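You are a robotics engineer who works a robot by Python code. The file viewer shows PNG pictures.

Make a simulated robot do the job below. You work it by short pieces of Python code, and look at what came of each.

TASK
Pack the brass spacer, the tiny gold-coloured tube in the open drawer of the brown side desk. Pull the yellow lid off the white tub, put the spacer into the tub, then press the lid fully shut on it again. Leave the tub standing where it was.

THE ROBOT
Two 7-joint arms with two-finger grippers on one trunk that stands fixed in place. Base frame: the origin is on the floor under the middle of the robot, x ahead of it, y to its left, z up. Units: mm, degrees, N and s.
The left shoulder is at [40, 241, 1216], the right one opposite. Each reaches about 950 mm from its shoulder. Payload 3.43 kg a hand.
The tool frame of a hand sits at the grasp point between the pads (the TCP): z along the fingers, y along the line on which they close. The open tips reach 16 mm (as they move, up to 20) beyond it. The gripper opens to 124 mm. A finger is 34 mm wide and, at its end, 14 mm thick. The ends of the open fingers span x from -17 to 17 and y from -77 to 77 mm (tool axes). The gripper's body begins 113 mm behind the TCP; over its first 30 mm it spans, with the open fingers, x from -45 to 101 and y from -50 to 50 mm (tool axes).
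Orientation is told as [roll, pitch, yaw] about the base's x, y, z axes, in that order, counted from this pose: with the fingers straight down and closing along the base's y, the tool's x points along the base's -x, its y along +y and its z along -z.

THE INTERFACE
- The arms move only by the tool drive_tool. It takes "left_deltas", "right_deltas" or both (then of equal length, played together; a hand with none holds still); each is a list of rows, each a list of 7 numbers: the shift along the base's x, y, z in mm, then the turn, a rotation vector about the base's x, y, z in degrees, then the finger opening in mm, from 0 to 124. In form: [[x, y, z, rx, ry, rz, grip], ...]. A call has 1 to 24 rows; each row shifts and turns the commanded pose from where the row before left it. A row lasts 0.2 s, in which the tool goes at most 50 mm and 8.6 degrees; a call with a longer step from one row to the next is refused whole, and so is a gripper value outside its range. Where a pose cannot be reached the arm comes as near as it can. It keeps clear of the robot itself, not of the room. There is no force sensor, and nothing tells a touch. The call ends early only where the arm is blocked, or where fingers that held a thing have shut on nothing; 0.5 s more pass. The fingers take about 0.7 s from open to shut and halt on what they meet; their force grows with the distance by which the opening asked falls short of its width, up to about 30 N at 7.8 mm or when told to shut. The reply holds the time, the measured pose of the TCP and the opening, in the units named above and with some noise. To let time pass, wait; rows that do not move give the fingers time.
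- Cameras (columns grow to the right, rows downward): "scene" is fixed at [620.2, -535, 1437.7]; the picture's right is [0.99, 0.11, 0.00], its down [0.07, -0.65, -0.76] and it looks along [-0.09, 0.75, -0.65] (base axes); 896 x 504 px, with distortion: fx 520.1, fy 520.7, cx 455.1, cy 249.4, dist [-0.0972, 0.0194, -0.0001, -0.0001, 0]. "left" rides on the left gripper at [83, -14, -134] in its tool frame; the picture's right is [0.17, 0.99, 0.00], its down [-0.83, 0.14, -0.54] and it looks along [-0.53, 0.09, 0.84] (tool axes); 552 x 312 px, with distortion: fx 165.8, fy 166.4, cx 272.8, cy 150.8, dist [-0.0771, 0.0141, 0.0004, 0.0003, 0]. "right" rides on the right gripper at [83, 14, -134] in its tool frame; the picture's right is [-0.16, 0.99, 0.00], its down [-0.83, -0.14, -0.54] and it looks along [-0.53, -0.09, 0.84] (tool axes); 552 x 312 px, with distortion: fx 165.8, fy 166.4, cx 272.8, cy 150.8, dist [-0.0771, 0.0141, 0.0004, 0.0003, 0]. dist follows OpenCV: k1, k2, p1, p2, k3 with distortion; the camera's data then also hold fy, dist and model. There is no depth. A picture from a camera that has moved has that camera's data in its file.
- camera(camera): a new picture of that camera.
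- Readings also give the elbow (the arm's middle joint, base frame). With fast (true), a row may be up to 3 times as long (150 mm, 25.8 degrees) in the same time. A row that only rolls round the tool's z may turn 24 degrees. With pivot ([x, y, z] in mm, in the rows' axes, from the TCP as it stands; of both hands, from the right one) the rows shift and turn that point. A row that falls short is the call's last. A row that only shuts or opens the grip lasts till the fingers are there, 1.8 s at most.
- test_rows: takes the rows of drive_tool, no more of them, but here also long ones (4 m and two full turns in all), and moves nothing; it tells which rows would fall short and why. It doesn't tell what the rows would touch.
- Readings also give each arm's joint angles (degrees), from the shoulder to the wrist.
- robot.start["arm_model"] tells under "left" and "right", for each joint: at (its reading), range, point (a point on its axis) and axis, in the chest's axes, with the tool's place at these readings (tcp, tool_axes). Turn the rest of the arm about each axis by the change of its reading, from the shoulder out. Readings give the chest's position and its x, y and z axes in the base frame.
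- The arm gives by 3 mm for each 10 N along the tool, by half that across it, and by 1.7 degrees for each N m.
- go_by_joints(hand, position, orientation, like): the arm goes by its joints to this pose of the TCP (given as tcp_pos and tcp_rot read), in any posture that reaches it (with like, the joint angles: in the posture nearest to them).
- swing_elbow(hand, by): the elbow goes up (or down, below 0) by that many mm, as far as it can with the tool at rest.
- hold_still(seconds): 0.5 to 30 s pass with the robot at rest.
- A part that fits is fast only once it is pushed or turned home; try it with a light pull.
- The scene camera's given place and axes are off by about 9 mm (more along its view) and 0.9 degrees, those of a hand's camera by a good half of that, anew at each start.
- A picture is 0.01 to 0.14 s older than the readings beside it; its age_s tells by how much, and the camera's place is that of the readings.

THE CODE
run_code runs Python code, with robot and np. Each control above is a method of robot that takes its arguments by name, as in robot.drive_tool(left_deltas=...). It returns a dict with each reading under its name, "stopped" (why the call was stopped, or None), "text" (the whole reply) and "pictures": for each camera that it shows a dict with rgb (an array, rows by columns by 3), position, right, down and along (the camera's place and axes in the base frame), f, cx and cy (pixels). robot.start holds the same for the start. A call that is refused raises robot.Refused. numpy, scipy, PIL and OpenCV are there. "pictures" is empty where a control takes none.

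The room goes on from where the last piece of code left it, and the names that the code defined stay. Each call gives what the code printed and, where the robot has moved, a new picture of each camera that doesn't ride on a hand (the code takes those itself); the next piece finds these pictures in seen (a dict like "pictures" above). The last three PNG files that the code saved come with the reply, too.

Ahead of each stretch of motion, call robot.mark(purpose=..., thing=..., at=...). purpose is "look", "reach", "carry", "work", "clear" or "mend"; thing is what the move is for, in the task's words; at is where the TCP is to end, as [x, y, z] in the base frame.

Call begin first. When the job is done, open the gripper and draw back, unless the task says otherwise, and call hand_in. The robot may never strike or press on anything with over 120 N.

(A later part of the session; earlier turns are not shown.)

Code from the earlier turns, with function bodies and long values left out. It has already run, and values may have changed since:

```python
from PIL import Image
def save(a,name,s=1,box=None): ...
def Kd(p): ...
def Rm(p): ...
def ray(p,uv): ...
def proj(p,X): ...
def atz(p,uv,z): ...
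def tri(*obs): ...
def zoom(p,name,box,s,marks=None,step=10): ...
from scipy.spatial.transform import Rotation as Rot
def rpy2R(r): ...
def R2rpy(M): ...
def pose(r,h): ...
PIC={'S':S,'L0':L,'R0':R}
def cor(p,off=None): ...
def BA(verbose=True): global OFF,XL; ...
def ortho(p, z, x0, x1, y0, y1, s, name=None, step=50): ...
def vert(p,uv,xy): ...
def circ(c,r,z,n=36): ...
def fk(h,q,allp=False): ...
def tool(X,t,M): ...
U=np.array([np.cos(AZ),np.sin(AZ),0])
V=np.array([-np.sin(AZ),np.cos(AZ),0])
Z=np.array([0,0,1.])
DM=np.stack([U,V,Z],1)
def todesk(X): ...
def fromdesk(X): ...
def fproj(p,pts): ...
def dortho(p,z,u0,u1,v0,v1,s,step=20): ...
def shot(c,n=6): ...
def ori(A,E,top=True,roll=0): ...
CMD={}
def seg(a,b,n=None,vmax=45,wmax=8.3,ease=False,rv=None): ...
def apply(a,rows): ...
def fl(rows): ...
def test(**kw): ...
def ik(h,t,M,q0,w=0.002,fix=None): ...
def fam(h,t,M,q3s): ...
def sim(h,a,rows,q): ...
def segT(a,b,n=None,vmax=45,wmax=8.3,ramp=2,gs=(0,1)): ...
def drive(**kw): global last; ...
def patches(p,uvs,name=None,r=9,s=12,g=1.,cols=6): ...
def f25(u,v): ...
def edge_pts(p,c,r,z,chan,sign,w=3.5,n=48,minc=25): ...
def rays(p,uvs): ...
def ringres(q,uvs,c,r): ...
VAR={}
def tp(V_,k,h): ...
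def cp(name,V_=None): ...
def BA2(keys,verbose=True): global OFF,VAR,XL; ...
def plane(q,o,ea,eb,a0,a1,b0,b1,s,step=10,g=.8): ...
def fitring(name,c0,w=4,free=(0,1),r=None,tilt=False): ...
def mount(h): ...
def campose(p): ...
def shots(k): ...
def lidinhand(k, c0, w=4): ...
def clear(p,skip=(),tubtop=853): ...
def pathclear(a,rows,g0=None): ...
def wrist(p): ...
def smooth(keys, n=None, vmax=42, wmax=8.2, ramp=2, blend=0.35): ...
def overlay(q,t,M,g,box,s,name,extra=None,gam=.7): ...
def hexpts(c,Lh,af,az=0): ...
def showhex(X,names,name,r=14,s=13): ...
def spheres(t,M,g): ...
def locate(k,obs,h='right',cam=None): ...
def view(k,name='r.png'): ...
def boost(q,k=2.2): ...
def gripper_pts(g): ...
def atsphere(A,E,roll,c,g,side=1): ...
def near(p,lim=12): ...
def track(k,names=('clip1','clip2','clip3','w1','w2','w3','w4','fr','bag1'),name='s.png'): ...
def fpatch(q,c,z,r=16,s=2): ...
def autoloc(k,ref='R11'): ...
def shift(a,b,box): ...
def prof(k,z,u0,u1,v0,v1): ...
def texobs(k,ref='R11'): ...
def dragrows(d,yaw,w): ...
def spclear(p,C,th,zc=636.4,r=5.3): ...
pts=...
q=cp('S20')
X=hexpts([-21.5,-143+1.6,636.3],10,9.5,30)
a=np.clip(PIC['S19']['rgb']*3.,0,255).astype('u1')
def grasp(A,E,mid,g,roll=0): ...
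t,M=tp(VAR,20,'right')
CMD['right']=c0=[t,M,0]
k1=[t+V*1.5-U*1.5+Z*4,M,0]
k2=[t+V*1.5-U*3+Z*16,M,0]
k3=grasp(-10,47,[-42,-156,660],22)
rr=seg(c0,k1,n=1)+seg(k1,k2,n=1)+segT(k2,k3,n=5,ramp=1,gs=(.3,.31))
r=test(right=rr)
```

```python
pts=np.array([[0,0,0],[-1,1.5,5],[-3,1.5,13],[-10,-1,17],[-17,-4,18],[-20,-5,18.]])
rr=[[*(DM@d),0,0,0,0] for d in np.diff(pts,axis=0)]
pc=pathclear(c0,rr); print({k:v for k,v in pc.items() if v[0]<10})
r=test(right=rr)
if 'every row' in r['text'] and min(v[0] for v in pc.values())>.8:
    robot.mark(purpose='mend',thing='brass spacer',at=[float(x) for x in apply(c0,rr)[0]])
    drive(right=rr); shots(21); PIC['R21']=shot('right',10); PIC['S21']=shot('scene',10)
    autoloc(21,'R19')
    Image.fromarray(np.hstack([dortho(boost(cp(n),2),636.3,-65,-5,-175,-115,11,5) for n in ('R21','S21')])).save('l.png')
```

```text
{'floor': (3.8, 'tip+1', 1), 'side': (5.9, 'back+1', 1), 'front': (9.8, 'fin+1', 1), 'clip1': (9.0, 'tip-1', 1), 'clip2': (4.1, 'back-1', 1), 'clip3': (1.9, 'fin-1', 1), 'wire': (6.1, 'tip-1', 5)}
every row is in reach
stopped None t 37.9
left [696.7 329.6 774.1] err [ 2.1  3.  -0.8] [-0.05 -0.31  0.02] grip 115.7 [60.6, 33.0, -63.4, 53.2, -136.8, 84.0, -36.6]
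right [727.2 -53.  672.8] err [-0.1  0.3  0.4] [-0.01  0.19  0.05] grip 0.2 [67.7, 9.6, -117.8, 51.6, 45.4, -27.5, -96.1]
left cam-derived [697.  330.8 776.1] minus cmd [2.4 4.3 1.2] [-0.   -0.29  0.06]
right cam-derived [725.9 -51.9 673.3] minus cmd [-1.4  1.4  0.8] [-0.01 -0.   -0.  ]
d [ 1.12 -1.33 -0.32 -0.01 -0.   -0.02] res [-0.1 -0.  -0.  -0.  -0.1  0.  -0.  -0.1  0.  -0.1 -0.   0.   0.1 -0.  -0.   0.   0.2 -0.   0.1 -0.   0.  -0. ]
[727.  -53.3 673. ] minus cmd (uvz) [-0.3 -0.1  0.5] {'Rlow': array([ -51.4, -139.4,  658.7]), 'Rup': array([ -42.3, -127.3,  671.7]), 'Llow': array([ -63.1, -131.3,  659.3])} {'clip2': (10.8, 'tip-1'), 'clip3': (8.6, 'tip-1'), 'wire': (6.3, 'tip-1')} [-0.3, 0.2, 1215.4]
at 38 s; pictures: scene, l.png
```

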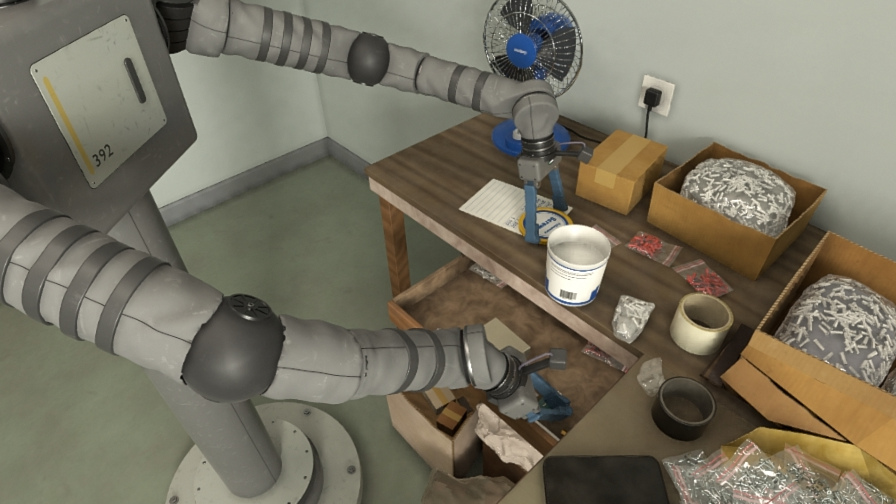

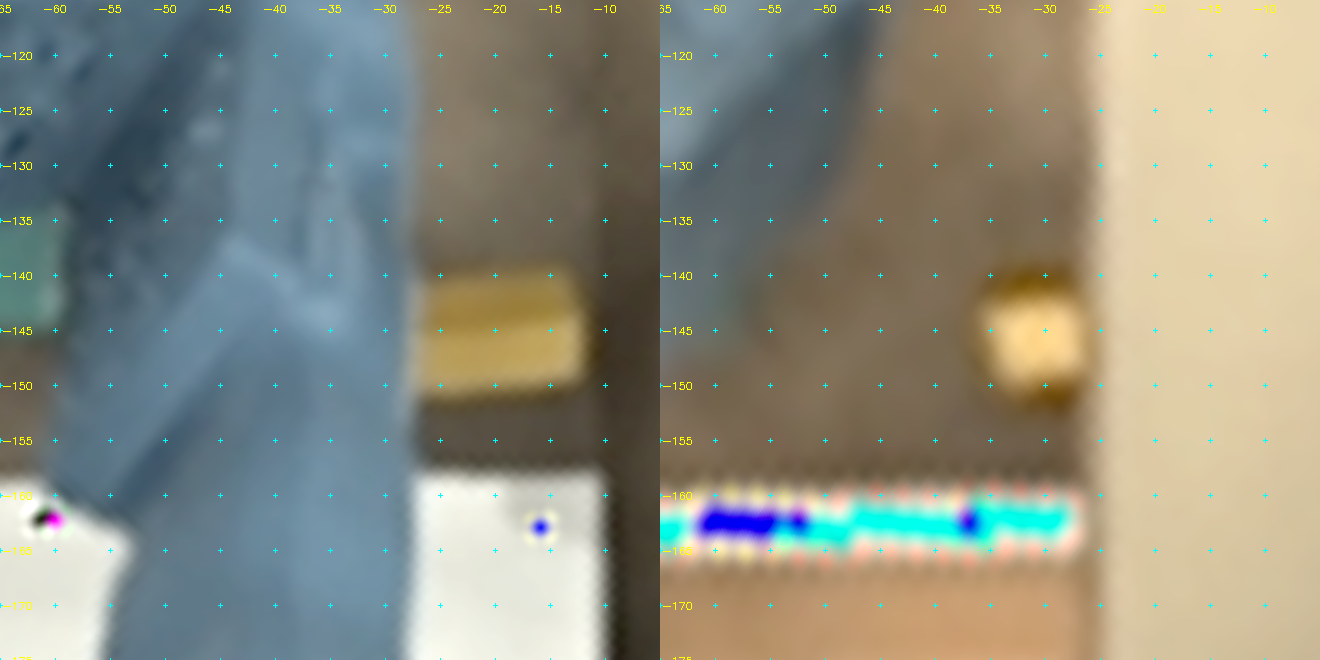

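```python
Csp=np.array([-23.2,-145.9,636.3]); th=np.radians(7); a_=np.array([np.cos(th),np.sin(th),0]); n_=np.array([-np.sin(th),np.cos(th),0])
def rollpt(ph,ph0,s,pre): ph,ph0=np.radians([ph,ph0]); return Csp+a_*s+n_*12.4*(ph0-ph-np.sin(ph))+Z*(12.4*np.cos(ph)-pre)
for A,E,ro in [(14,52,-3),(14,54,-3),(12,53,-3),(10,53,-2)]:
    a=atsphere(A,E,ro,rollpt(35,35,-5.5,0),0); b=atsphere(A,E,ro,rollpt(-45,35,-5.5,1.6),0)
    print(A,E,ro,wrist(b).round(1),'\n   ',near(a,12),spclear(a,Csp[:2],7,r=5.5),'\n   ',near(b,10),spclear(b,(Csp+n_*17.3)[:2],7,r=5.5))
print(rollpt(35,35,-5.5,0),rollpt(-45,35,-5.5,0))
showhex(hexpts(Csp,10,9.8,7),['R21'],'r.png',r=14,s=14); showhex(hexpts(Csp+[0,1.6,0],10,9.8,7),['S21'],'s.png',r=14,s=14)
```

```text
14 52 -3 692.9 
    {'floor': (8.0, 'tip-1'), 'side': (2.8, 'back+1'), 'front': (2.5, 'fin+1')} {'tip-1': (0.5, -16.1), 'tip+1': (-0.2, -5.5), 'back+1': (4.9, -1.0)} 
    {'floor': (5.0, 'tip-1'), 'side': (6.8, 'back+1'), 'clip3': (2.6, 'fin-1'), 'wire': (2.7, 'fin-1')} {'tip+1': (-1.2, -5.5), 'back+1': (-1.1, -1.0), 'fin+1': (5.3, -1.0)}
14 54 -3 696.4 
    {'floor': (8.0, 'tip-1'), 'side': (2.6, 'back+1'), 'front': (3.6, 'fin+1')} {'tip-1': (0.5, -16.1), 'tip+1': (-0.2, -5.5), 'back+1': (5.0, -1.1)} 
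    {'floor': (5.0, 'tip-1'), 'side': (6.6, 'back+1'), 'clip3': (2.9, 'fin-1'), 'wire': (3.3, 'fin-1')} {'tip+1': (-1.2, -5.5), 'back+1': (-1.1, -1.1), 'fin+1': (5.4, -0.8)}
12 53 -3 695.0 
    {'floor': (8.0, 'tip-1'), 'side': (2.2, 'back+1'), 'front': (3.0, 'fin+1')} {'tip-1': (0.3, -15.8), 'tip+1': (-0.2, -5.5), 'back+1': (5.1, -1.2)} 
    {'floor': (5.0, 'tip-1'), 'side': (6.3, 'back+1'), 'clip3': (3.4, 'fin-1'), 'wire': (3.1, 'fin-1')} {'tip+1': (-1.2, -5.5), 'back+1': (-1.2, -1.2), 'fin+1': (5.3, -1.2)}
10 53 -2 695.6 
    {'floor': (8.2, 'tip-1'), 'side': (1.6, 'back+1'), 'front': (2.7, 'fin+1')} {'tip-1': (0.1, -15.3), 'tip+1': (-0.2, -5.5), 'back+1': (5.2, -1.4)} 
    {'floor': (5.2, 'tip-1'), 'side': (5.6, 'back+1'), 'clip3': (4.5, 'fin-1'), 'wire': (3.7, 'fin-1')} {'tip+1': (-1.2, -5.5), 'back+1': (-1.4, -1.4), 'fin+1': (5.3, -1.7)}
[ -27.79222668 -153.62961484  646.45748535] [ -31.83757449 -120.68290083  645.06812409]
at 38 s; pictures: r.png, s.png
```

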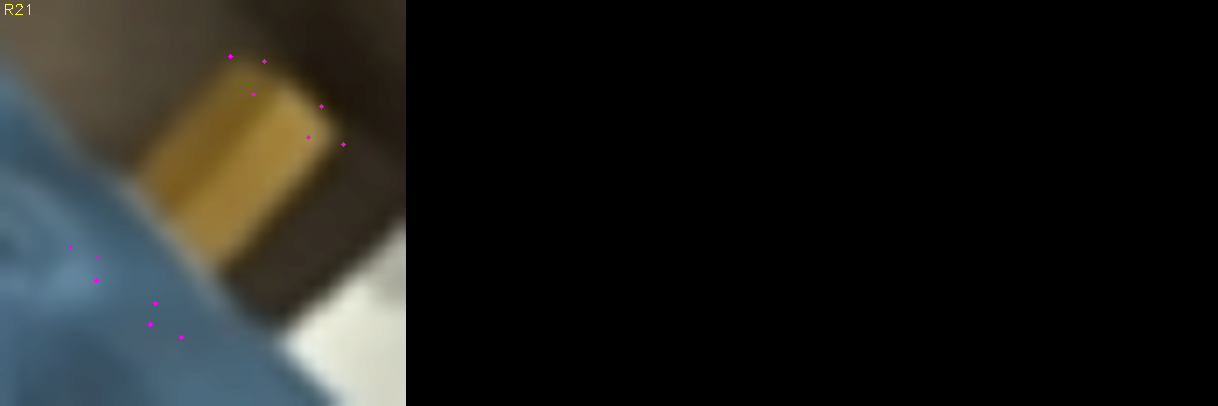

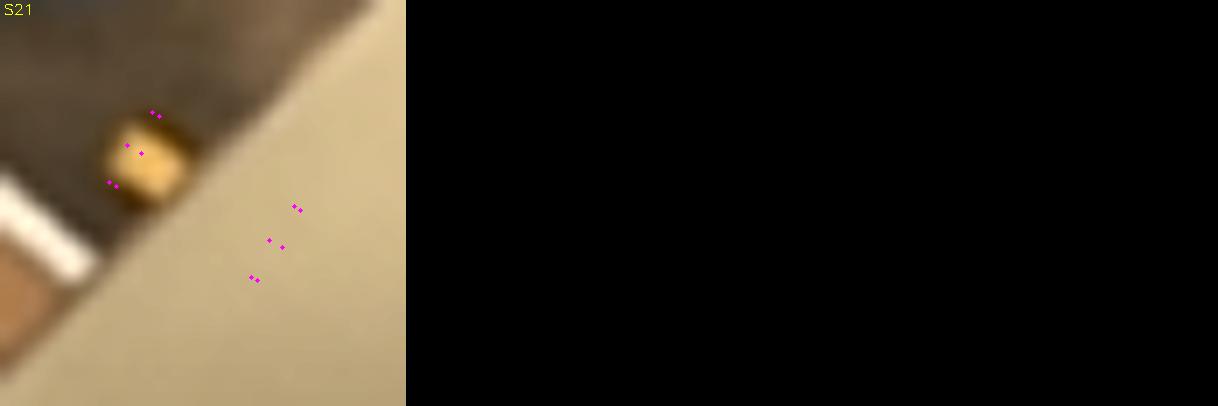

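```python
t,M=tp(VAR,21,'right'); CMD['right']=c0=[t,M,0]
hov=atsphere(14,53,-1,rollpt(32,32,-6,-5),0)
rr=segT(c0,hov,n=4,ramp=1)
pc=pathclear(c0,rr); print({k:v for k,v in pc.items() if v[0]<10}); print([spclear(apply(c0,rr[:i+1]),Csp[:2],7) for i in range(len(rr))])
r=test(right=rr+seg(hov,atsphere(14,53,-1,rollpt(-45,32,-6,1.6),0),n=6))
if 'every row' in r['text'] and min(v[0] for v in pc.values())>1.5:
    robot.mark(purpose='mend',thing='brass spacer',at=[float(x) for x in hov[0]])
    drive(right=rr); shots(22); PIC['R22']=shot('right',10)
    autoloc(22,'R21')
```

```text
{'side': (2.7, 'back+1', 4), 'front': (6.1, 'fin+1', 4), 'clip2': (8.8, 'tip-1', 2), 'clip3': (8.6, 'tip-1', 1), 'wire': (7.3, 'tip-1', 1)}
[{}, {}, {'tip+1': (4.7, -9.6)}, {'tip-1': (5.1, -16.4), 'tip+1': (4.5, -6.0)}]
every row is in reach
stopped None t 39.1
left [696.8 329.5 774.2] err [ 2.2  2.9 -0.7] [-0.05 -0.31  0.02] grip 115.7 [60.6, 32.9, -63.4, 53.2, -136.8, 84.0, -36.6]
right [734.6 -78.8 664.7] err [-2.  -1.1 -0.9] [0.12 0.03 0.14] grip 0.2 [69.3, 7.2, -123.6, 45.8, 61.5, -25.9, -109.2]
left cam-derived [697.1 330.7 776.2] minus cmd [2.6 4.2 1.3] [-0.   -0.3   0.05]
right cam-derived [735.4 -77.  663.8] minus cmd [-1.2  0.8 -1.8] [0.1  0.02 0.2 ]
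d [ 0.19  0.02  0.71  0.01 -0.02  0.02] res [ 0.  -0.1 -0.  -0.1  0.1 -0.   0.  -0.   0.1  0.   0.   0.   0.   0.1  0.1  0.  -0.1 -0.1 -0.2  0.1]
[735.6 -77.  664.5] minus cmd (uvz) [-1.3 -0.  -1.1] {'Rlow': array([ -29.5, -153.2,  650.7]), 'Rup': array([ -20.5, -140. ,  662.8]), 'Llow': array([ -41.2, -145.1,  650.6])} {'side': (3.9, 'back+1'), 'front': (5.4, 'fin+1')} [-0.3, 0.2, 1215.4]
at 39 s; pictures: scene
```

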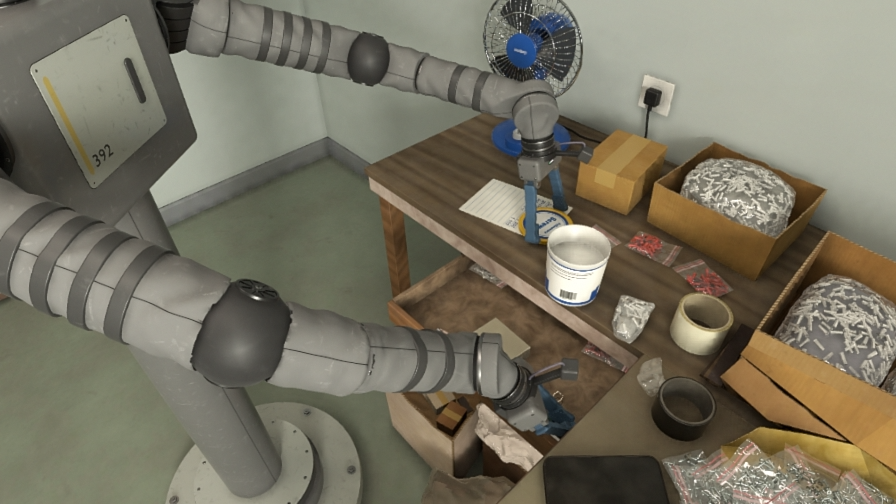

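```python
t,M=tp(VAR,22,'right'); CMD['right']=c0=[t,M,0]
p0=todesk(t+M@gripper_pts(0)['tip+1'][0,:3])
pts=[p0,rollpt(32,32,-6,-1),rollpt(32,32,-6,1.2)]+[rollpt(ph,32,-6,1.6) for ph in (26,18,9,0,-9,-18,-27,-36,-44)]
pts+=[pts[-1]+[0,1.5,4],pts[-1]+[-2,2,11]]
rr=[[*(DM@d),0,0,0,0] for d in np.diff(np.array(pts),axis=0)]
pc=pathclear(c0,rr); print({k:v for k,v in pc.items() if v[0]<10})
r=test(right=rr)
if 'every row' in r['text']:
    robot.mark(purpose='mend',thing='brass spacer',at=[float(x) for x in apply(c0,rr)[0]])
    drive(right=rr); shots(23); PIC['R23']=shot('right',10); PIC['S23']=shot('scene',10)
    autoloc(23,'R21')
    Image.fromarray(np.hstack([dortho(boost(cp(n),2),636.3,-65,-5,-170,-105,11,5) for n in ('R23','S23')])).save('l.png')
    print('paper edge',prof(23,631.2,-38,-30,-164,-148))
```

```text
{'floor': (5.5, 'tip-1', 11), 'side': (2.7, 'back+1', 1), 'front': (2.2, 'fin+1', 2), 'clip2': (6.8, 'back-1', 8), 'clip3': (2.6, 'back-1', 11), 'wire': (3.6, 'fin-1', 11)}
every row is in reach
stopped None t 42.3
left [696.8 329.6 774.1] err [ 2.2  3.  -0.8] [-0.05 -0.31  0.02] grip 115.7 [60.6, 33.0, -63.4, 53.2, -136.8, 84.0, -36.6]
right [753.4 -50.8 667.6] err [-0.2 -2.3 -0.8] [-0.07 -0.   -0.14] grip 0.2 [66.7, 0.2, -121.6, 32.7, 76.1, -25.4, -125.7]
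left cam-derived [697.  330.8 776.1] minus cmd [2.4 4.3 1.2] [-0.01 -0.29  0.06]
right cam-derived [753.8 -47.  667.9] minus cmd [ 0.2  1.4 -0.5] [-0.02 -0.09 -0.11]
d [ 0.84 -1.85 -0.33 -0.01 -0.    0.01] res [ 0.1  0.1 -0.  -0.1  0.1 -0.   0.  -0.1  0.  -0.1 -0.  -0.  -0.   0.   0.  -0.   0.1  0.1 -0.1  0.2  0.2 -0.1]
[754.6 -48.9 667.6] minus cmd (uvz) [ 1.1  0.4 -0.8] {'Rlow': array([ -33. , -119.4,  653.8]), 'Rup': array([ -24. , -106.3,  665.9]), 'Llow': array([ -44.6, -111.3,  653.7])} {'side': (7.4, 'back+1'), 'clip3': (7.4, 'tip-1'), 'wire': (8.7, 'fin-1')} [-0.3, 0.2, 1215.4]
paper edge -157.4
at 42 s; pictures: scene, l.png
```

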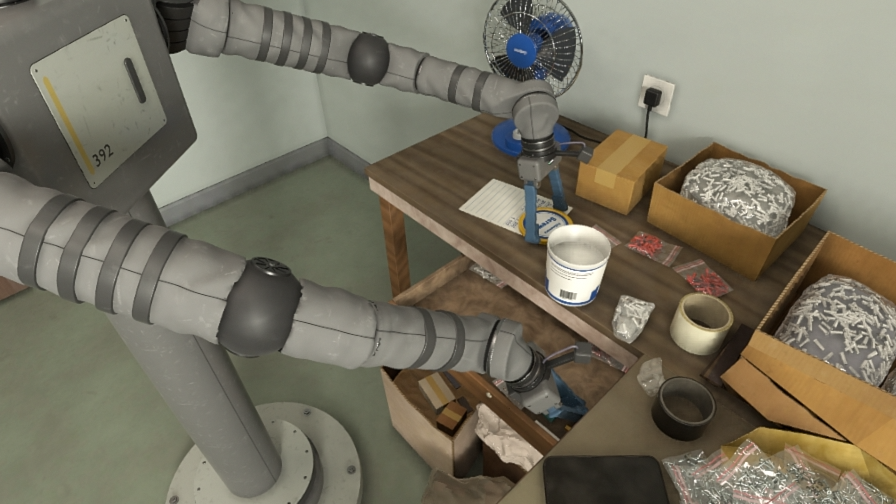

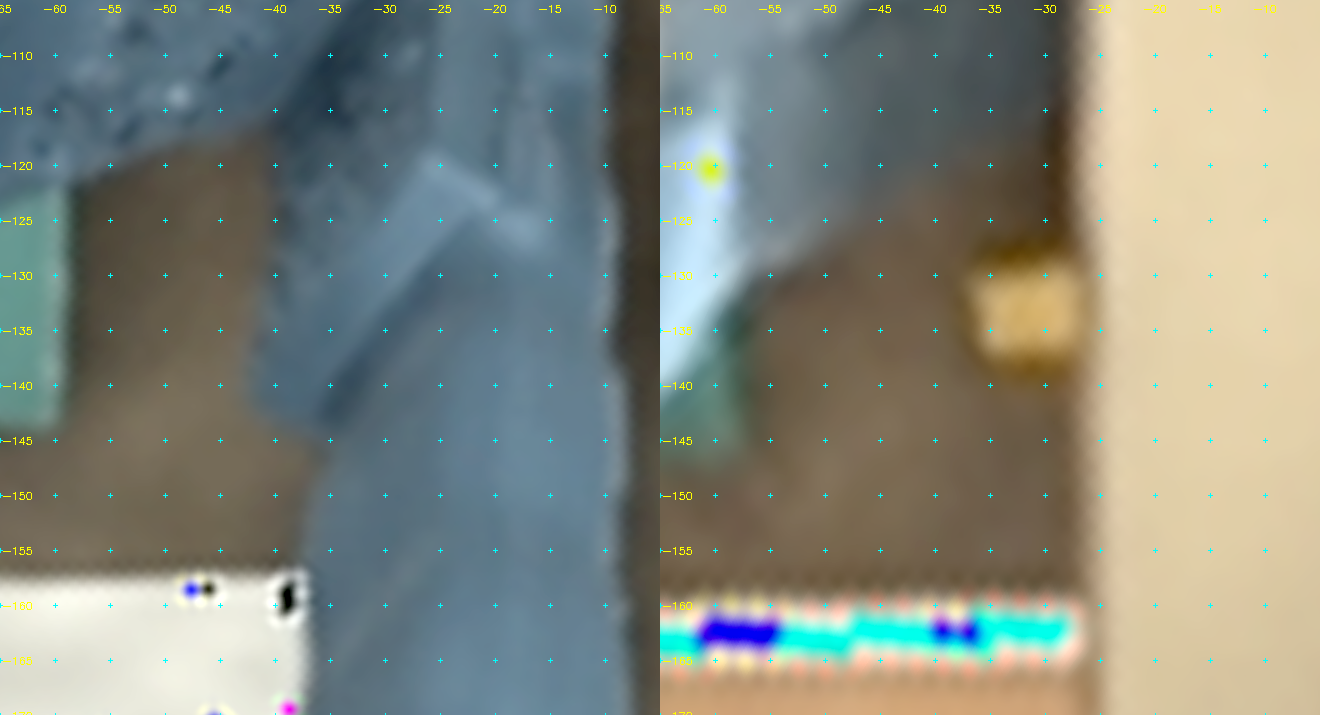

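```python
t,M=tp(VAR,23,'right'); CMD['right']=c0=[t,M,0]
Csp=np.array([-24.6,-133.4,636.3])
def an(th): th=np.radians(th); return np.array([np.cos(th),np.sin(th),0]),np.array([-np.sin(th),np.cos(th),0])
Q=Csp+15*an(7)[0]
def pullpt(th,z=640.5): a,n=an(th); p=Q-22*a+12.05*n; p[2]=z; return p
p0=todesk(t+M@gripper_pts(0)['tip+1'][0,:3])
pts=[p0,pullpt(7,647)+[0,3,0],pullpt(7,641.5)+[0,2.2,0]]+[pullpt(x) for x in (7,13,19,25,31)]
rr=[[*(DM@d),0,0,0,0] for d in np.diff(np.array(pts),axis=0)]
pc=pathclear(c0,rr); print({k:v for k,v in pc.items() if v[0]<10}, np.round(pts,1))
r=test(right=rr)
if 'every row' in r['text'] and min(v[0] for v in pc.values())>-.5:
    robot.mark(purpose='mend',thing='brass spacer',at=[float(x) for x in apply(c0,rr)[0]])
    drive(right=rr); shots(24); PIC['R24']=shot('right',10); PIC['S24']=shot('scene',10)
    autoloc(24,'R21')
    Image.fromarray(np.hstack([dortho(boost(cp(n),2),636.3,-65,-5,-170,-105,11,5) for n in ('R24','S24')])).save('l.png')
```

```text
{'floor': (2.4, 'tip-1', 3), 'side': (7.4, 'back+1', 1), 'clip1': (6.4, 'tip-1', 7), 'clip2': (1.2, 'back-1', 7), 'clip3': (-1.3, 'fin-1', 4), 'wire': (0.5, 'fin-1', 4)} [[ -33.1 -119.4  653.8]
 [ -33.  -119.3  647. ]
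 [ -33.  -120.1  641.5]
 [ -33.  -122.3  640.5]
 [ -33.9 -124.8  640.5]
 [ -34.4 -127.3  640.5]
 [ -34.7 -129.9  640.5]
 [ -34.8 -132.6  640.5]]
every row is in reach
at 42 s; pictures: scene
```

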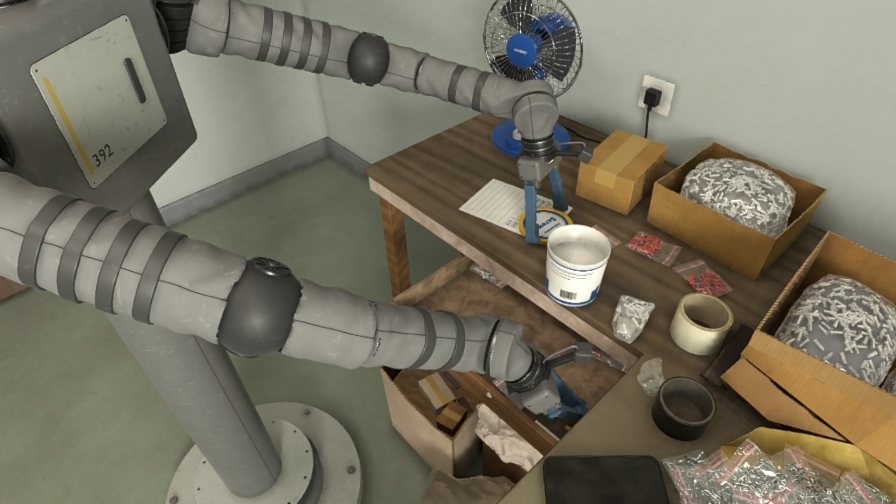

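```python
s0=gripper_pts(0)['tip+1'][0,:3]
def keyrows(c0,keys):
    rows=[]; p=c0
    for k in keys: rows+=seg(p,k,n=1); p=k
    return rows
def withroll(M,ro): return M@Rot.from_euler('z',ro,degrees=True).as_matrix()
keys=[[fromdesk(p)-withroll(M,ro)@s0,withroll(M,ro),0] for p,ro in zip(pts[1:],[5]+[9]*6)]
rr=keyrows(c0,keys)
pc=pathclear(c0,rr); print({k:v for k,v in pc.items() if v[0]<10}, spclear(keys[2],Csp[:2],7,r=5.5))
r=test(right=rr)
if 'every row' in r['text'] and min(v[0] for v in pc.values())>-.5:
    robot.mark(purpose='mend',thing='brass spacer',at=[float(x) for x in apply(c0,rr)[0]])
    drive(right=rr); shots(24); PIC['R24']=shot('right',10); PIC['S24']=shot('scene',10)
    autoloc(24,'R21')
    Image.fromarray(np.hstack([dortho(boost(cp(n),2),636.3,-65,-5,-170,-105,11,5) for n in ('R24','S24')])).save('l.png')
```

```text
{'floor': (2.5, 'tip+1', 3), 'side': (5.2, 'back+1', 2), 'clip1': (8.3, 'tip-1', 7), 'clip2': (4.0, 'back-1', 7), 'clip3': (1.2, 'fin-1', 6), 'wire': (3.4, 'fin-1', 5)} {'tip+1': (0.2, -7.0), 'back+1': (-1.2, -4.4), 'fin+1': (1.4, -3.5)}
every row is in reach
stopped None t 44.4
left [696.8 329.6 774.1] err [ 2.2  3.  -0.8] [-0.05 -0.31  0.02] grip 115.7 [60.6, 32.9, -63.4, 53.1, -136.8, 84.0, -36.6]
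right [744.  -60.1 654.8] err [-2.  -0.8 -0.1] [ 0.01 -0.03 -0.07] grip 0.2 [66.0, 2.1, -121.6, 35.4, 69.8, -24.6, -111.3]
left cam-derived [697.1 330.8 776.1] minus cmd [2.5 4.3 1.2] [ 0.   -0.29  0.05]
right cam-derived [746.3 -58.6 655.4] minus cmd [0.3 0.6 0.5] [ 0.09 -0.11 -0.1 ]
d [-0.68 -0.59 -0.12 -0.   -0.    0.01] res [ 0.   0.  -0.1 -0.1 -0.  -0.   0.  -0.  -0.   0.1 -0.   0.   0.   0.   0.1 -0.   0.   0.  -0.1  0.1  0.1  0. ]
[745.6 -59.2 655.3] minus cmd (uvz) [-0.3 -0.2  0.4] {'Rlow': array([ -35. , -132.8,  640.9]), 'Rup': array([ -23.5, -121.7,  652.9]), 'Llow': array([ -45.5, -123.3,  642.1])} {'floor': (2.9, 'tip+1'), 'side': (7.2, 'back+1'), 'front': (11.7, 'fin+1'), 'clip1': (8.1, 'tip-1'), 'clip2': (3.8, 'back-1'), 'clip3': (1.0, 'back-1'), 'wire': (5.5, 'fin-1')} [-0.3, 0.2, 1215.4]
at 44 s; pictures: scene, l.png
```

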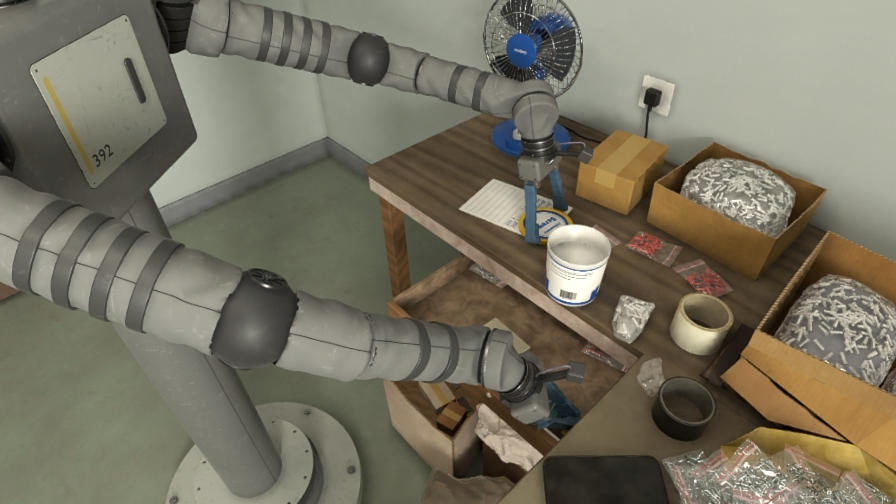

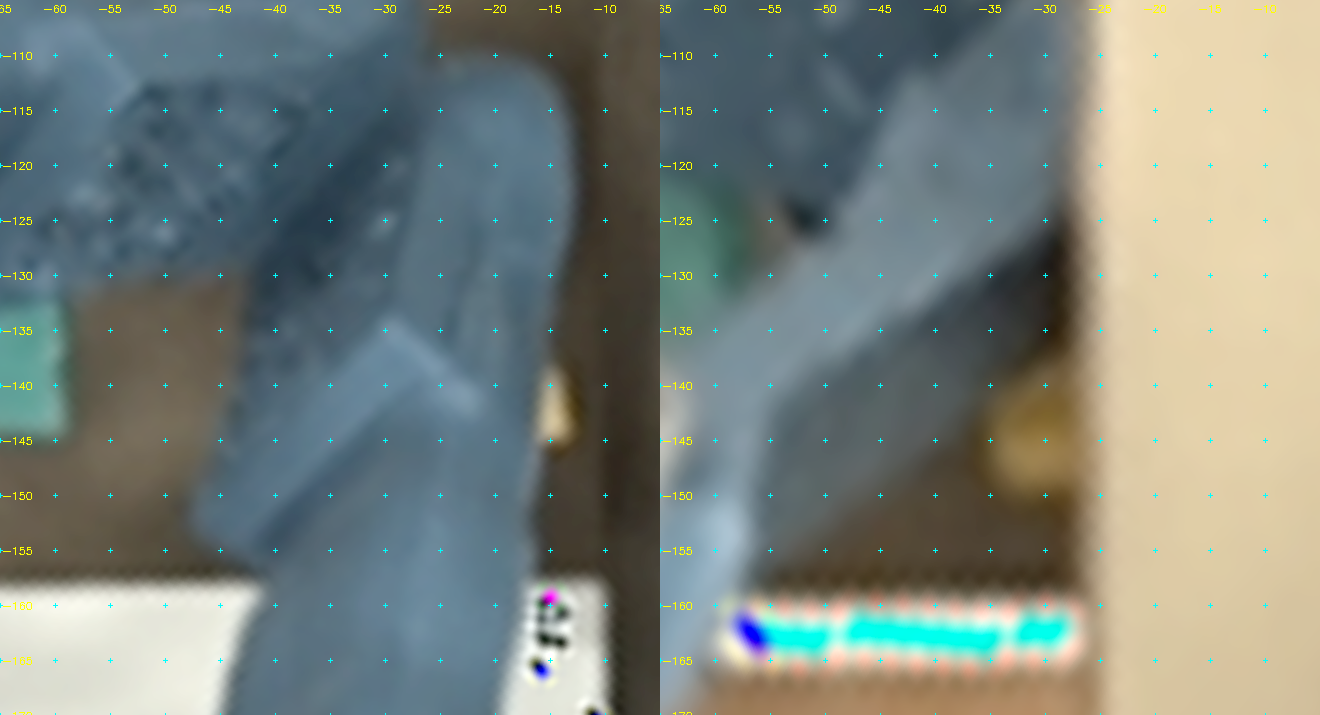

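```python
t,M=tp(VAR,24,'right'); CMD['right']=c0=[t,M,0]
Csp=np.array([-23.7,-143.3,636.3]); a_,n_=an(12)
p0=todesk(t+M@s0); M2=ori(14,54,True,-1); cr=np.array([.8,.2,-.4])
def K(p,Mx): return [fromdesk(p)-Mx@s0,Mx,0]
Mm=Rot.from_matrix([M,M2]).mean().as_matrix()
keys=[K(p0+[0,2,5],M),K(p0+[1,0,13],M),K([-31,-143,655],Mm),K(rollpt(40,40,-5.5,-7)+cr,M2),K(rollpt(40,40,-5.5,-2)+cr,M2),K(rollpt(40,40,-5.5,.8)+cr,M2)]
keys+=[K(rollpt(ph,40,-5.5,1.9)+cr,M2) for ph in (33,25,17,9,1,-7,-15,-23,-31,-39,-47)]
e=rollpt(-47,40,-5.5,1.9)+cr; keys+=[K(e+[-.6,3,3.5],M2),K(e+[-2,4,12],M2)]
rr=keyrows(c0,keys)
pc=pathclear(c0,rr); print({k:v for k,v in pc.items() if v[0]<10},max(wrist(k) for k in keys),spclear(keys[4],Csp[:2],12,r=5.5))
r=test(right=rr)
if 'every row' in r['text'] and min(v[0] for v in pc.values())>.5:
    robot.mark(purpose='mend',thing='brass spacer',at=[float(x) for x in apply(c0,rr)[0]])
    drive(right=rr); shots(25); PIC['R25']=shot('right',10); PIC['S25']=shot('scene',10)
    autoloc(25,'R21')
    Image.fromarray(np.hstack([dortho(boost(cp(n),2),636.3,-65,-5,-165,-100,11,5) for n in ('R25','S25')])).save('l.png')
    print('paper edge',prof(25,631.2,-38,-30,-164,-148))
```

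```text
{'floor': (4.3, 'tip-1', 17), 'side': (0.9, 'back+1', 4), 'front': (3.0, 'fin+1', 6), 'clip1': (9.0, 'tip-1', 1), 'clip2': (4.4, 'tip-1', 1), 'clip3': (1.1, 'back-1', 1), 'wire': (1.7, 'fin-1', 17)} 698.6353561950194 {'tip-1': (0.0, -14.2), 'tip+1': (1.1, -4.7)}
every row is in reach
stopped None t 48.8
left [696.8 329.6 774.1] err [ 2.2  3.  -0.8] [-0.05 -0.31  0.02] grip 115.7 [60.6, 33.0, -63.4, 53.2, -136.8, 84.0, -36.6]
right [756.3 -43.9 667.9] err [-0.5 -1.9 -0.3] [-0.06  0.29 -0.12] grip 0.2 [65.4, -2.0, -118.6, 27.9, 81.8, -27.5, -133.2]
left cam-derived [697.  330.8 776.1] minus cmd [2.4 4.3 1.2] [-0.01 -0.3   0.06]
right cam-derived [756.3 -43.5 667.2] minus cmd [-0.4 -1.5 -1. ] [-0.15  0.17 -0.19]
d [ 0.61 -0.18  0.38  0.01 -0.01  0.01] res [ 0.2  0.1 -0.   0.   0.1 -0.   0.  -0.  -0.  -0.1 -0.  -0.  -0.   0.   0.   0.   0.   0.1 -0.3 -0.   0.1 -0.1]
[756.9 -43.7 667.6] minus cmd (uvz) [ 1.2 -1.2 -0.6] {'Rlow': array([ -34.8, -114.3,  653.9]), 'Rup': array([ -25.5, -101. ,  665.6]), 'Llow': array([ -46.4, -106.1,  653.7])} {'side': (9.0, 'back+1'), 'clip3': (8.1, 'tip-1'), 'wire': (7.4, 'fin-1')} [-0.3, 0.2, 1215.4]
paper edge -157.5
at 49 s; pictures: scene, l.png
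```

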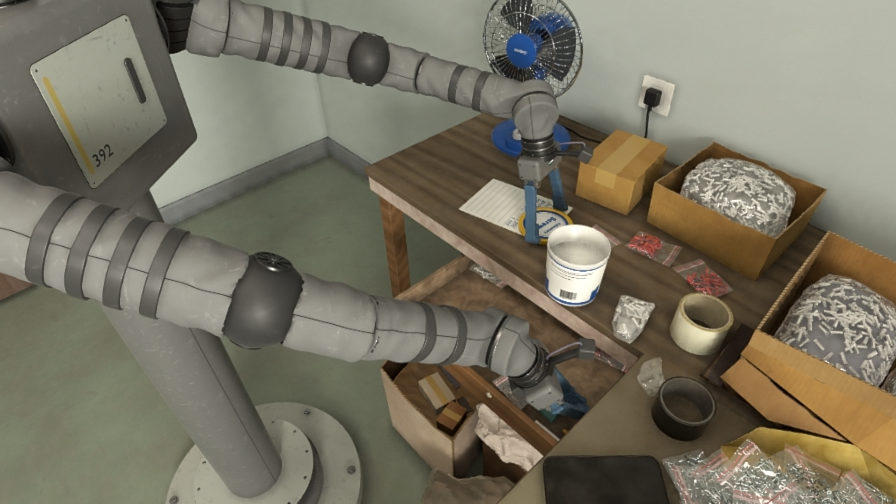

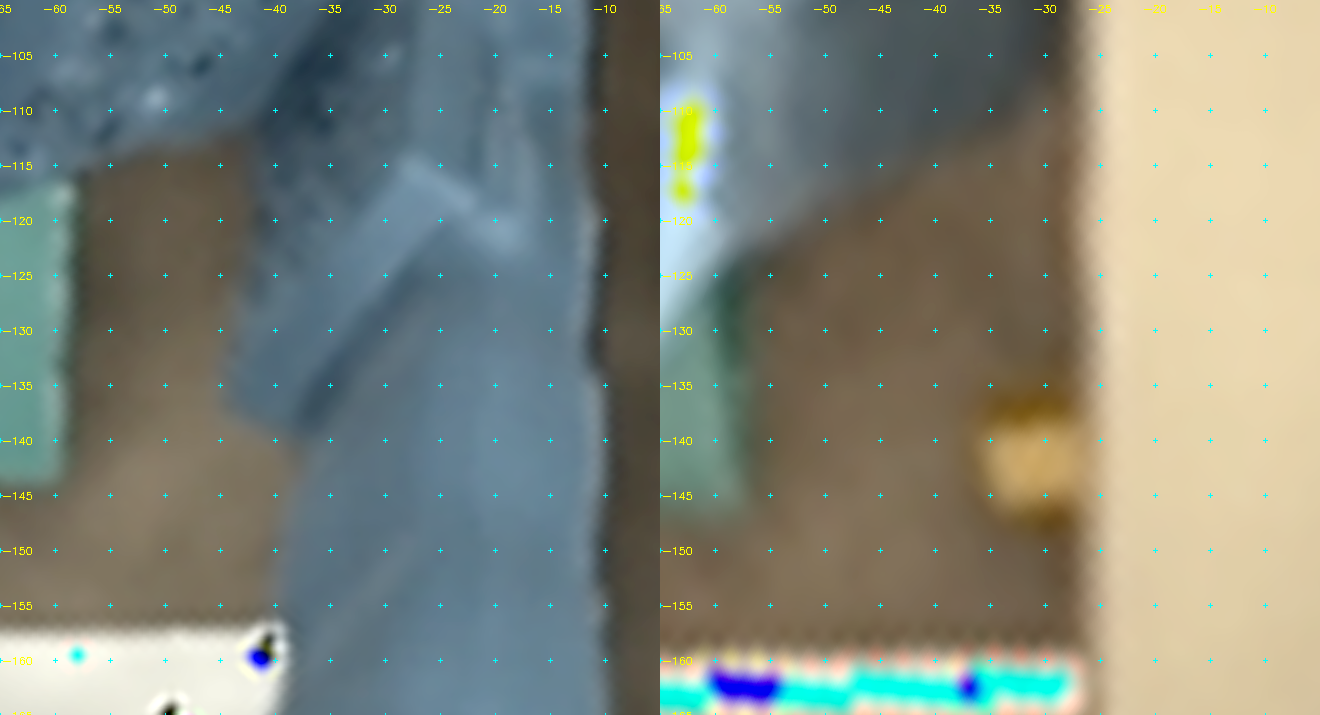

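```python
t,M=tp(VAR,25,'right'); CMD['right']=c0=[t,M,0]
rr=segT(c0,K([-47,-142,657],M),n=4,ramp=1)
pc=pathclear(c0,rr); print({k:v for k,v in pc.items() if v[0]<10})
r=test(right=rr)
if 'every row' in r['text'] and min(v[0] for v in pc.values())>2:
    robot.mark(purpose='mend',thing='brass spacer',at=[float(x) for x in apply(c0,rr)[0]])
    drive(right=rr); shots(26); PIC['R26']=shot('right',10); PIC['S26']=shot('scene',10)
    autoloc(26,'R21')
    Image.fromarray(np.hstack([dortho(boost(cp(n),2),636.3,-65,-5,-170,-115,11,5) for n in ('R26','S26')])).save('l.png')
    lidinhand(26,np.array([697.5,331.2,760.8]),6)
```

```text
{'side': (9.7, 'back+1', 1), 'clip2': (7.5, 'tip-1', 3), 'clip3': (3.8, 'tip-1', 2), 'wire': (3.6, 'back-1', 3)}
every row is in reach
stopped None t 50.2
left [696.7 329.7 774. ] err [ 2.1  3.1 -0.9] [-0.01 -0.22  0.02] grip 115.7 [60.6, 33.0, -63.4, 53.2, -136.8, 84.0, -36.6]
right [728.8 -54.8 672.3] err [-1.   2.3  1.6] [0.08 0.12 0.06] grip 0.2 [69.5, 6.0, -121.0, 46.9, 63.0, -30.7, -109.1]
left cam-derived [697.  330.9 776. ] minus cmd [2.4 4.4 1.1] [-0.   -0.29  0.06]
right cam-derived [730.4 -54.  672.7] minus cmd [0.6 3.1 2. ] [ 0.03 -0.05  0.01]
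d [-0.42 -1.43 -0.69 -0.01  0.    0.01] res [ 0.2  0.  -0.  -0.   0.1  0.   0.   0.   0.  -0.   0.   0.   0.   0.   0.   0.  -0.1  0.  -0.   0.   0.  -0. ]
[730.  -55.4 672. ] minus cmd (uvz) [-1.   1.4  1.3] {'Rlow': array([ -47.9, -140.6,  658.3]), 'Rup': array([ -38.6, -127.3,  670. ]), 'Llow': array([ -59.5, -132.4,  658.1])} {'clip2': (9.6, 'tip-1'), 'clip3': (8.1, 'tip-1'), 'wire': (7.7, 'back-1')} [-0.3, 0.2, 1215.4]
L26 centre [697.3 331.5 760.9] tilt [-0.4 -0.1] in hand [-3.2 -0.6 14.8] n 48 0.07
at 50 s; pictures: scene, l.png
```

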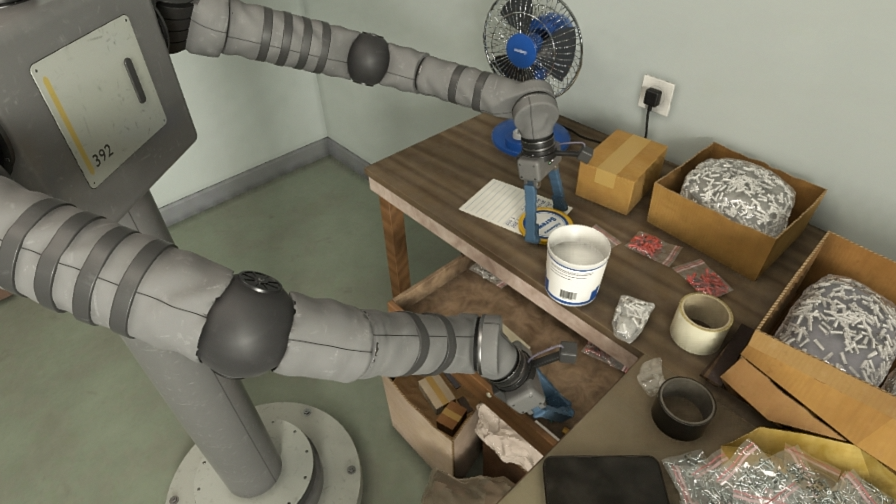

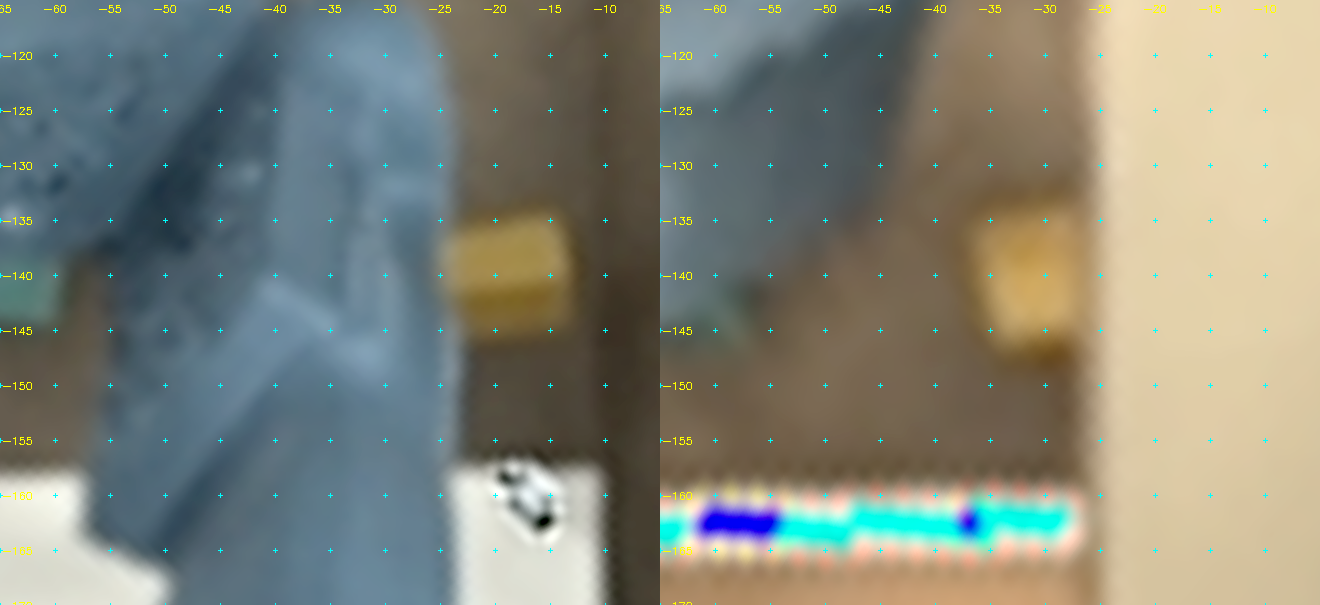

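```python
t,M=tp(VAR,26,'right'); CMD['right']=c0=[t,M,0]
Csp=np.array([-24,-140.8,636.3]); a_,n_=an(10)
s4=gripper_pts(4)['tip+1'][0,:3]
def K4(p,Mx): return [fromdesk(p)-Mx@s4,Mx,5]
M2=ori(18,50,True,-7)
for p in (rollpt(38,38,-1.5,1.5),rollpt(-22,38,-1.5,1.5)): k=K4(p,M2); k[2]=4; print(p.round(1),near(k),wrist(k))
hov=K4(rollpt(38,38,-1.5,-6),M2); print(spclear([*K4(rollpt(38,38,-1.5,0),M2)[:2],4],Csp[:2],10,r=5.5))
rr=[[0,0,0,0,0,0,5]]+segT([t,M,5],hov,n=4,ramp=1)
pc=pathclear(c0,rr); print({k:v for k,v in pc.items() if v[0]<10})
r=test(right=rr+seg(hov,K4(rollpt(-22,38,-1.5,1.5)+n_*12,M2),n=6))
if 'every row' in r['text'] and min(v[0] for v in pc.values())>.5:
    robot.mark(purpose='mend',thing='brass spacer',at=[float(x) for x in hov[0]])
    drive(right=rr); shots(27); PIC['R27']=shot('right',10); PIC['S27']=shot('scene',10)
    autoloc(27,'R21')
    Image.fromarray(np.hstack([dortho(boost(cp(n),2),636.3,-65,-5,-170,-115,11,5) for n in ('R27','S27')])).save('l.png')
```

```text
[ -24.2 -148.6  644.6] {'floor': (5.2, 'tip-1'), 'side': (1.5, 'back+1'), 'front': (5.4, 'fin+1'), 'clip0': (10.8, 'back-1'), 'clip1': (8.5, 'back-1'), 'clip2': (9.5, 'back-1')} 673.0279798677886
[ -28.5 -123.7  646.3] {'floor': (6.9, 'tip-1'), 'side': (5.8, 'back+1'), 'clip2': (8.4, 'tip-1'), 'clip3': (1.3, 'back-1'), 'wire': (2.9, 'fin-1')} 686.5984140334184
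{'tip-1': (-0.2, -15.9), 'tip+1': (-0.2, -1.5), 'back+1': (5.1, 3.3)}
{'side': (1.0, 'back+1', 5), 'clip2': (6.9, 'tip-1', 3), 'clip3': (6.5, 'tip-1', 3), 'wire': (5.6, 'back-1', 1)}
every row is in reach
stopped None t 52.4
left [696.8 329.7 774.1] err [ 2.2  3.1 -0.8] [-0.05 -0.31  0.02] grip 115.7 [60.6, 33.0, -63.4, 53.2, -136.8, 84.0, -36.6]
right [739.1 -75.1 665.6] err [-0.4 -0.4 -0.1] [-0.04  0.14  0.12] grip 4.1 [68.6, 8.3, -123.1, 45.9, 54.0, -21.3, -114.7]
left cam-derived [697.  330.8 776.1] minus cmd [2.4 4.3 1.2] [-0.   -0.29  0.06]
right cam-derived [740.3 -74.1 666.8] minus cmd [0.8 0.6 1.1] [0.05 0.04 0.32]
d [-0.22 -0.69 -0.77 -0.01  0.01 -0.02] res [-0.   0.   0.1  0.1  0.1  0.   0.   0.  -0.1  0.  -0.  -0.  -0.1 -0.1  0.  -0.1  0.   0.1  0.1 -0. ]
[740.1 -74.8 666. ] minus cmd (uvz) [0.5 0.3 0.4] {'Rlow': array([ -23.6, -148.2,  652.4]), 'Rup': array([ -17.7, -134. ,  665.2]), 'Llow': array([ -39.8, -140.2,  651. ])} {'side': (1.0, 'back+1'), 'front': (10.7, 'fin+1')} [-0.3, 0.2, 1215.4]
at 52 s; pictures: scene, l.png
```

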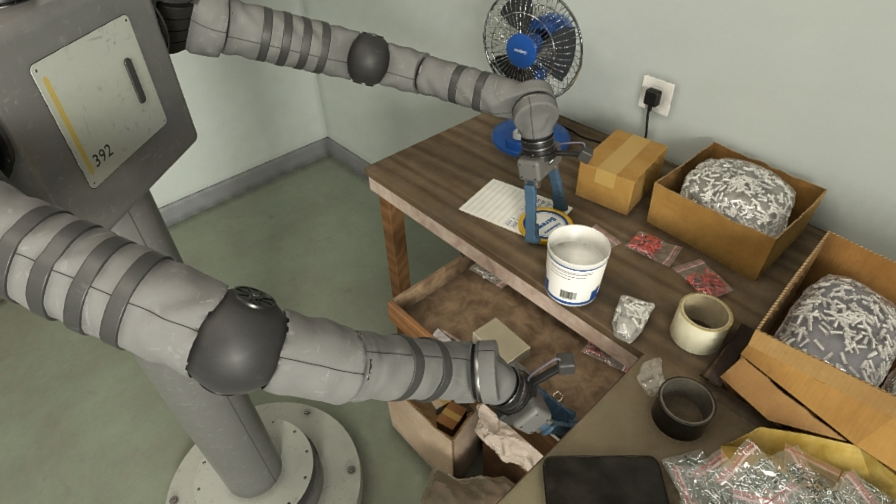

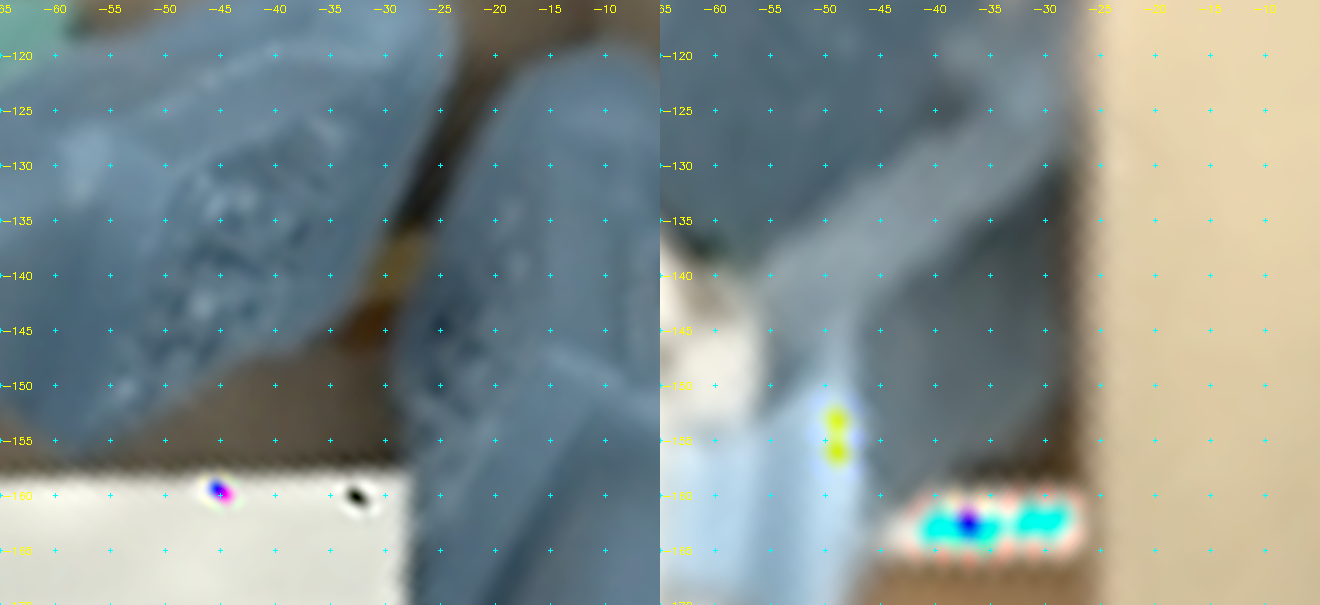

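```python
t,M=tp(VAR,27,'right'); CMD['right']=c0=[t,M,5]
p0=todesk(t+M@s4)
pts=[p0,rollpt(34,34,-3,-2),rollpt(34,34,-3,.9)]+[rollpt(ph,34,-3,1.7) for ph in (28,21,13,5,-3,-10,-17,-22)]
rr=[[*(DM@d),0,0,0,5] for d in np.diff(np.array(pts),axis=0)]
pc=pathclear(c0,rr); print({k:v for k,v in pc.items() if v[0]<10})
r=test(right=rr)
if 'every row' in r['text']:
    robot.mark(purpose='mend',thing='brass spacer',at=[float(x) for x in apply(c0,rr)[0]])
    drive(right=rr); shots(28); PIC['R28']=shot('right',10); PIC['S28']=shot('scene',10)
    autoloc(28,'R21')
    Image.fromarray(np.hstack([dortho(boost(cp(n),2),636.3,-65,-5,-165,-105,11,5) for n in ('R28','S28')])).save('l.png')
    print('paper edge',prof(28,631.2,-38,-30,-164,-148))
```

```text
{'floor': (6.0, 'tip-1', 3), 'side': (1.2, 'back+1', 1), 'front': (6.3, 'fin+1', 2), 'clip0': (9.9, 'back-1', 3), 'clip1': (7.0, 'back-1', 3), 'clip2': (3.5, 'back-1', 7), 'clip3': (-0.5, 'back-1', 10), 'wire': (2.3, 'fin-1', 10)}
every row is in reach
stopped None t 54.9
left [696.6 329.7 774.3] err [ 2.   3.1 -0.6] [-0.05 -0.31  0.02] grip 115.7 [60.6, 32.9, -63.4, 53.1, -136.8, 84.0, -36.6]
right [750.  -54.1 660.6] err [-0.4 -1.2  0.9] [-0.05 -0.12 -0.14] grip 3.6 [65.9, 2.9, -121.5, 36.2, 64.7, -19.9, -127.4]
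left cam-derived [696.9 330.8 776.3] minus cmd [2.4 4.3 1.3] [-0.   -0.31  0.05]
right cam-derived [749.8 -52.6 661.4] minus cmd [-0.6  0.2  1.7] [-0.15 -0.2  -0.1 ]
d [ 1.43 -0.23  0.11  0.   -0.   -0.01] res [ 0.   0.1  0.  -0.   0.1 -0.   0.  -0.   0.  -0.  -0.1 -0.  -0.  -0.1  0.1 -0.   0.   0.  -0.1  0.   0.  -0. ]
[751.2 -52.9 661.5] minus cmd (uvz) [0.6 0.5 1.9] {'Rlow': array([ -29.4, -124.3,  648. ]), 'Rup': array([ -23.5, -110. ,  660.8]), 'Llow': array([ -45.1, -116.5,  646.6])} {'floor': (8.6, 'tip-1'), 'side': (6.8, 'back+1'), 'clip2': (8.0, 'tip-1'), 'clip3': (1.3, 'back-1'), 'wire': (3.4, 'fin-1')} [-0.6, 0.3, 1215.4]
paper edge -157.4
at 55 s; pictures: scene, l.png
```

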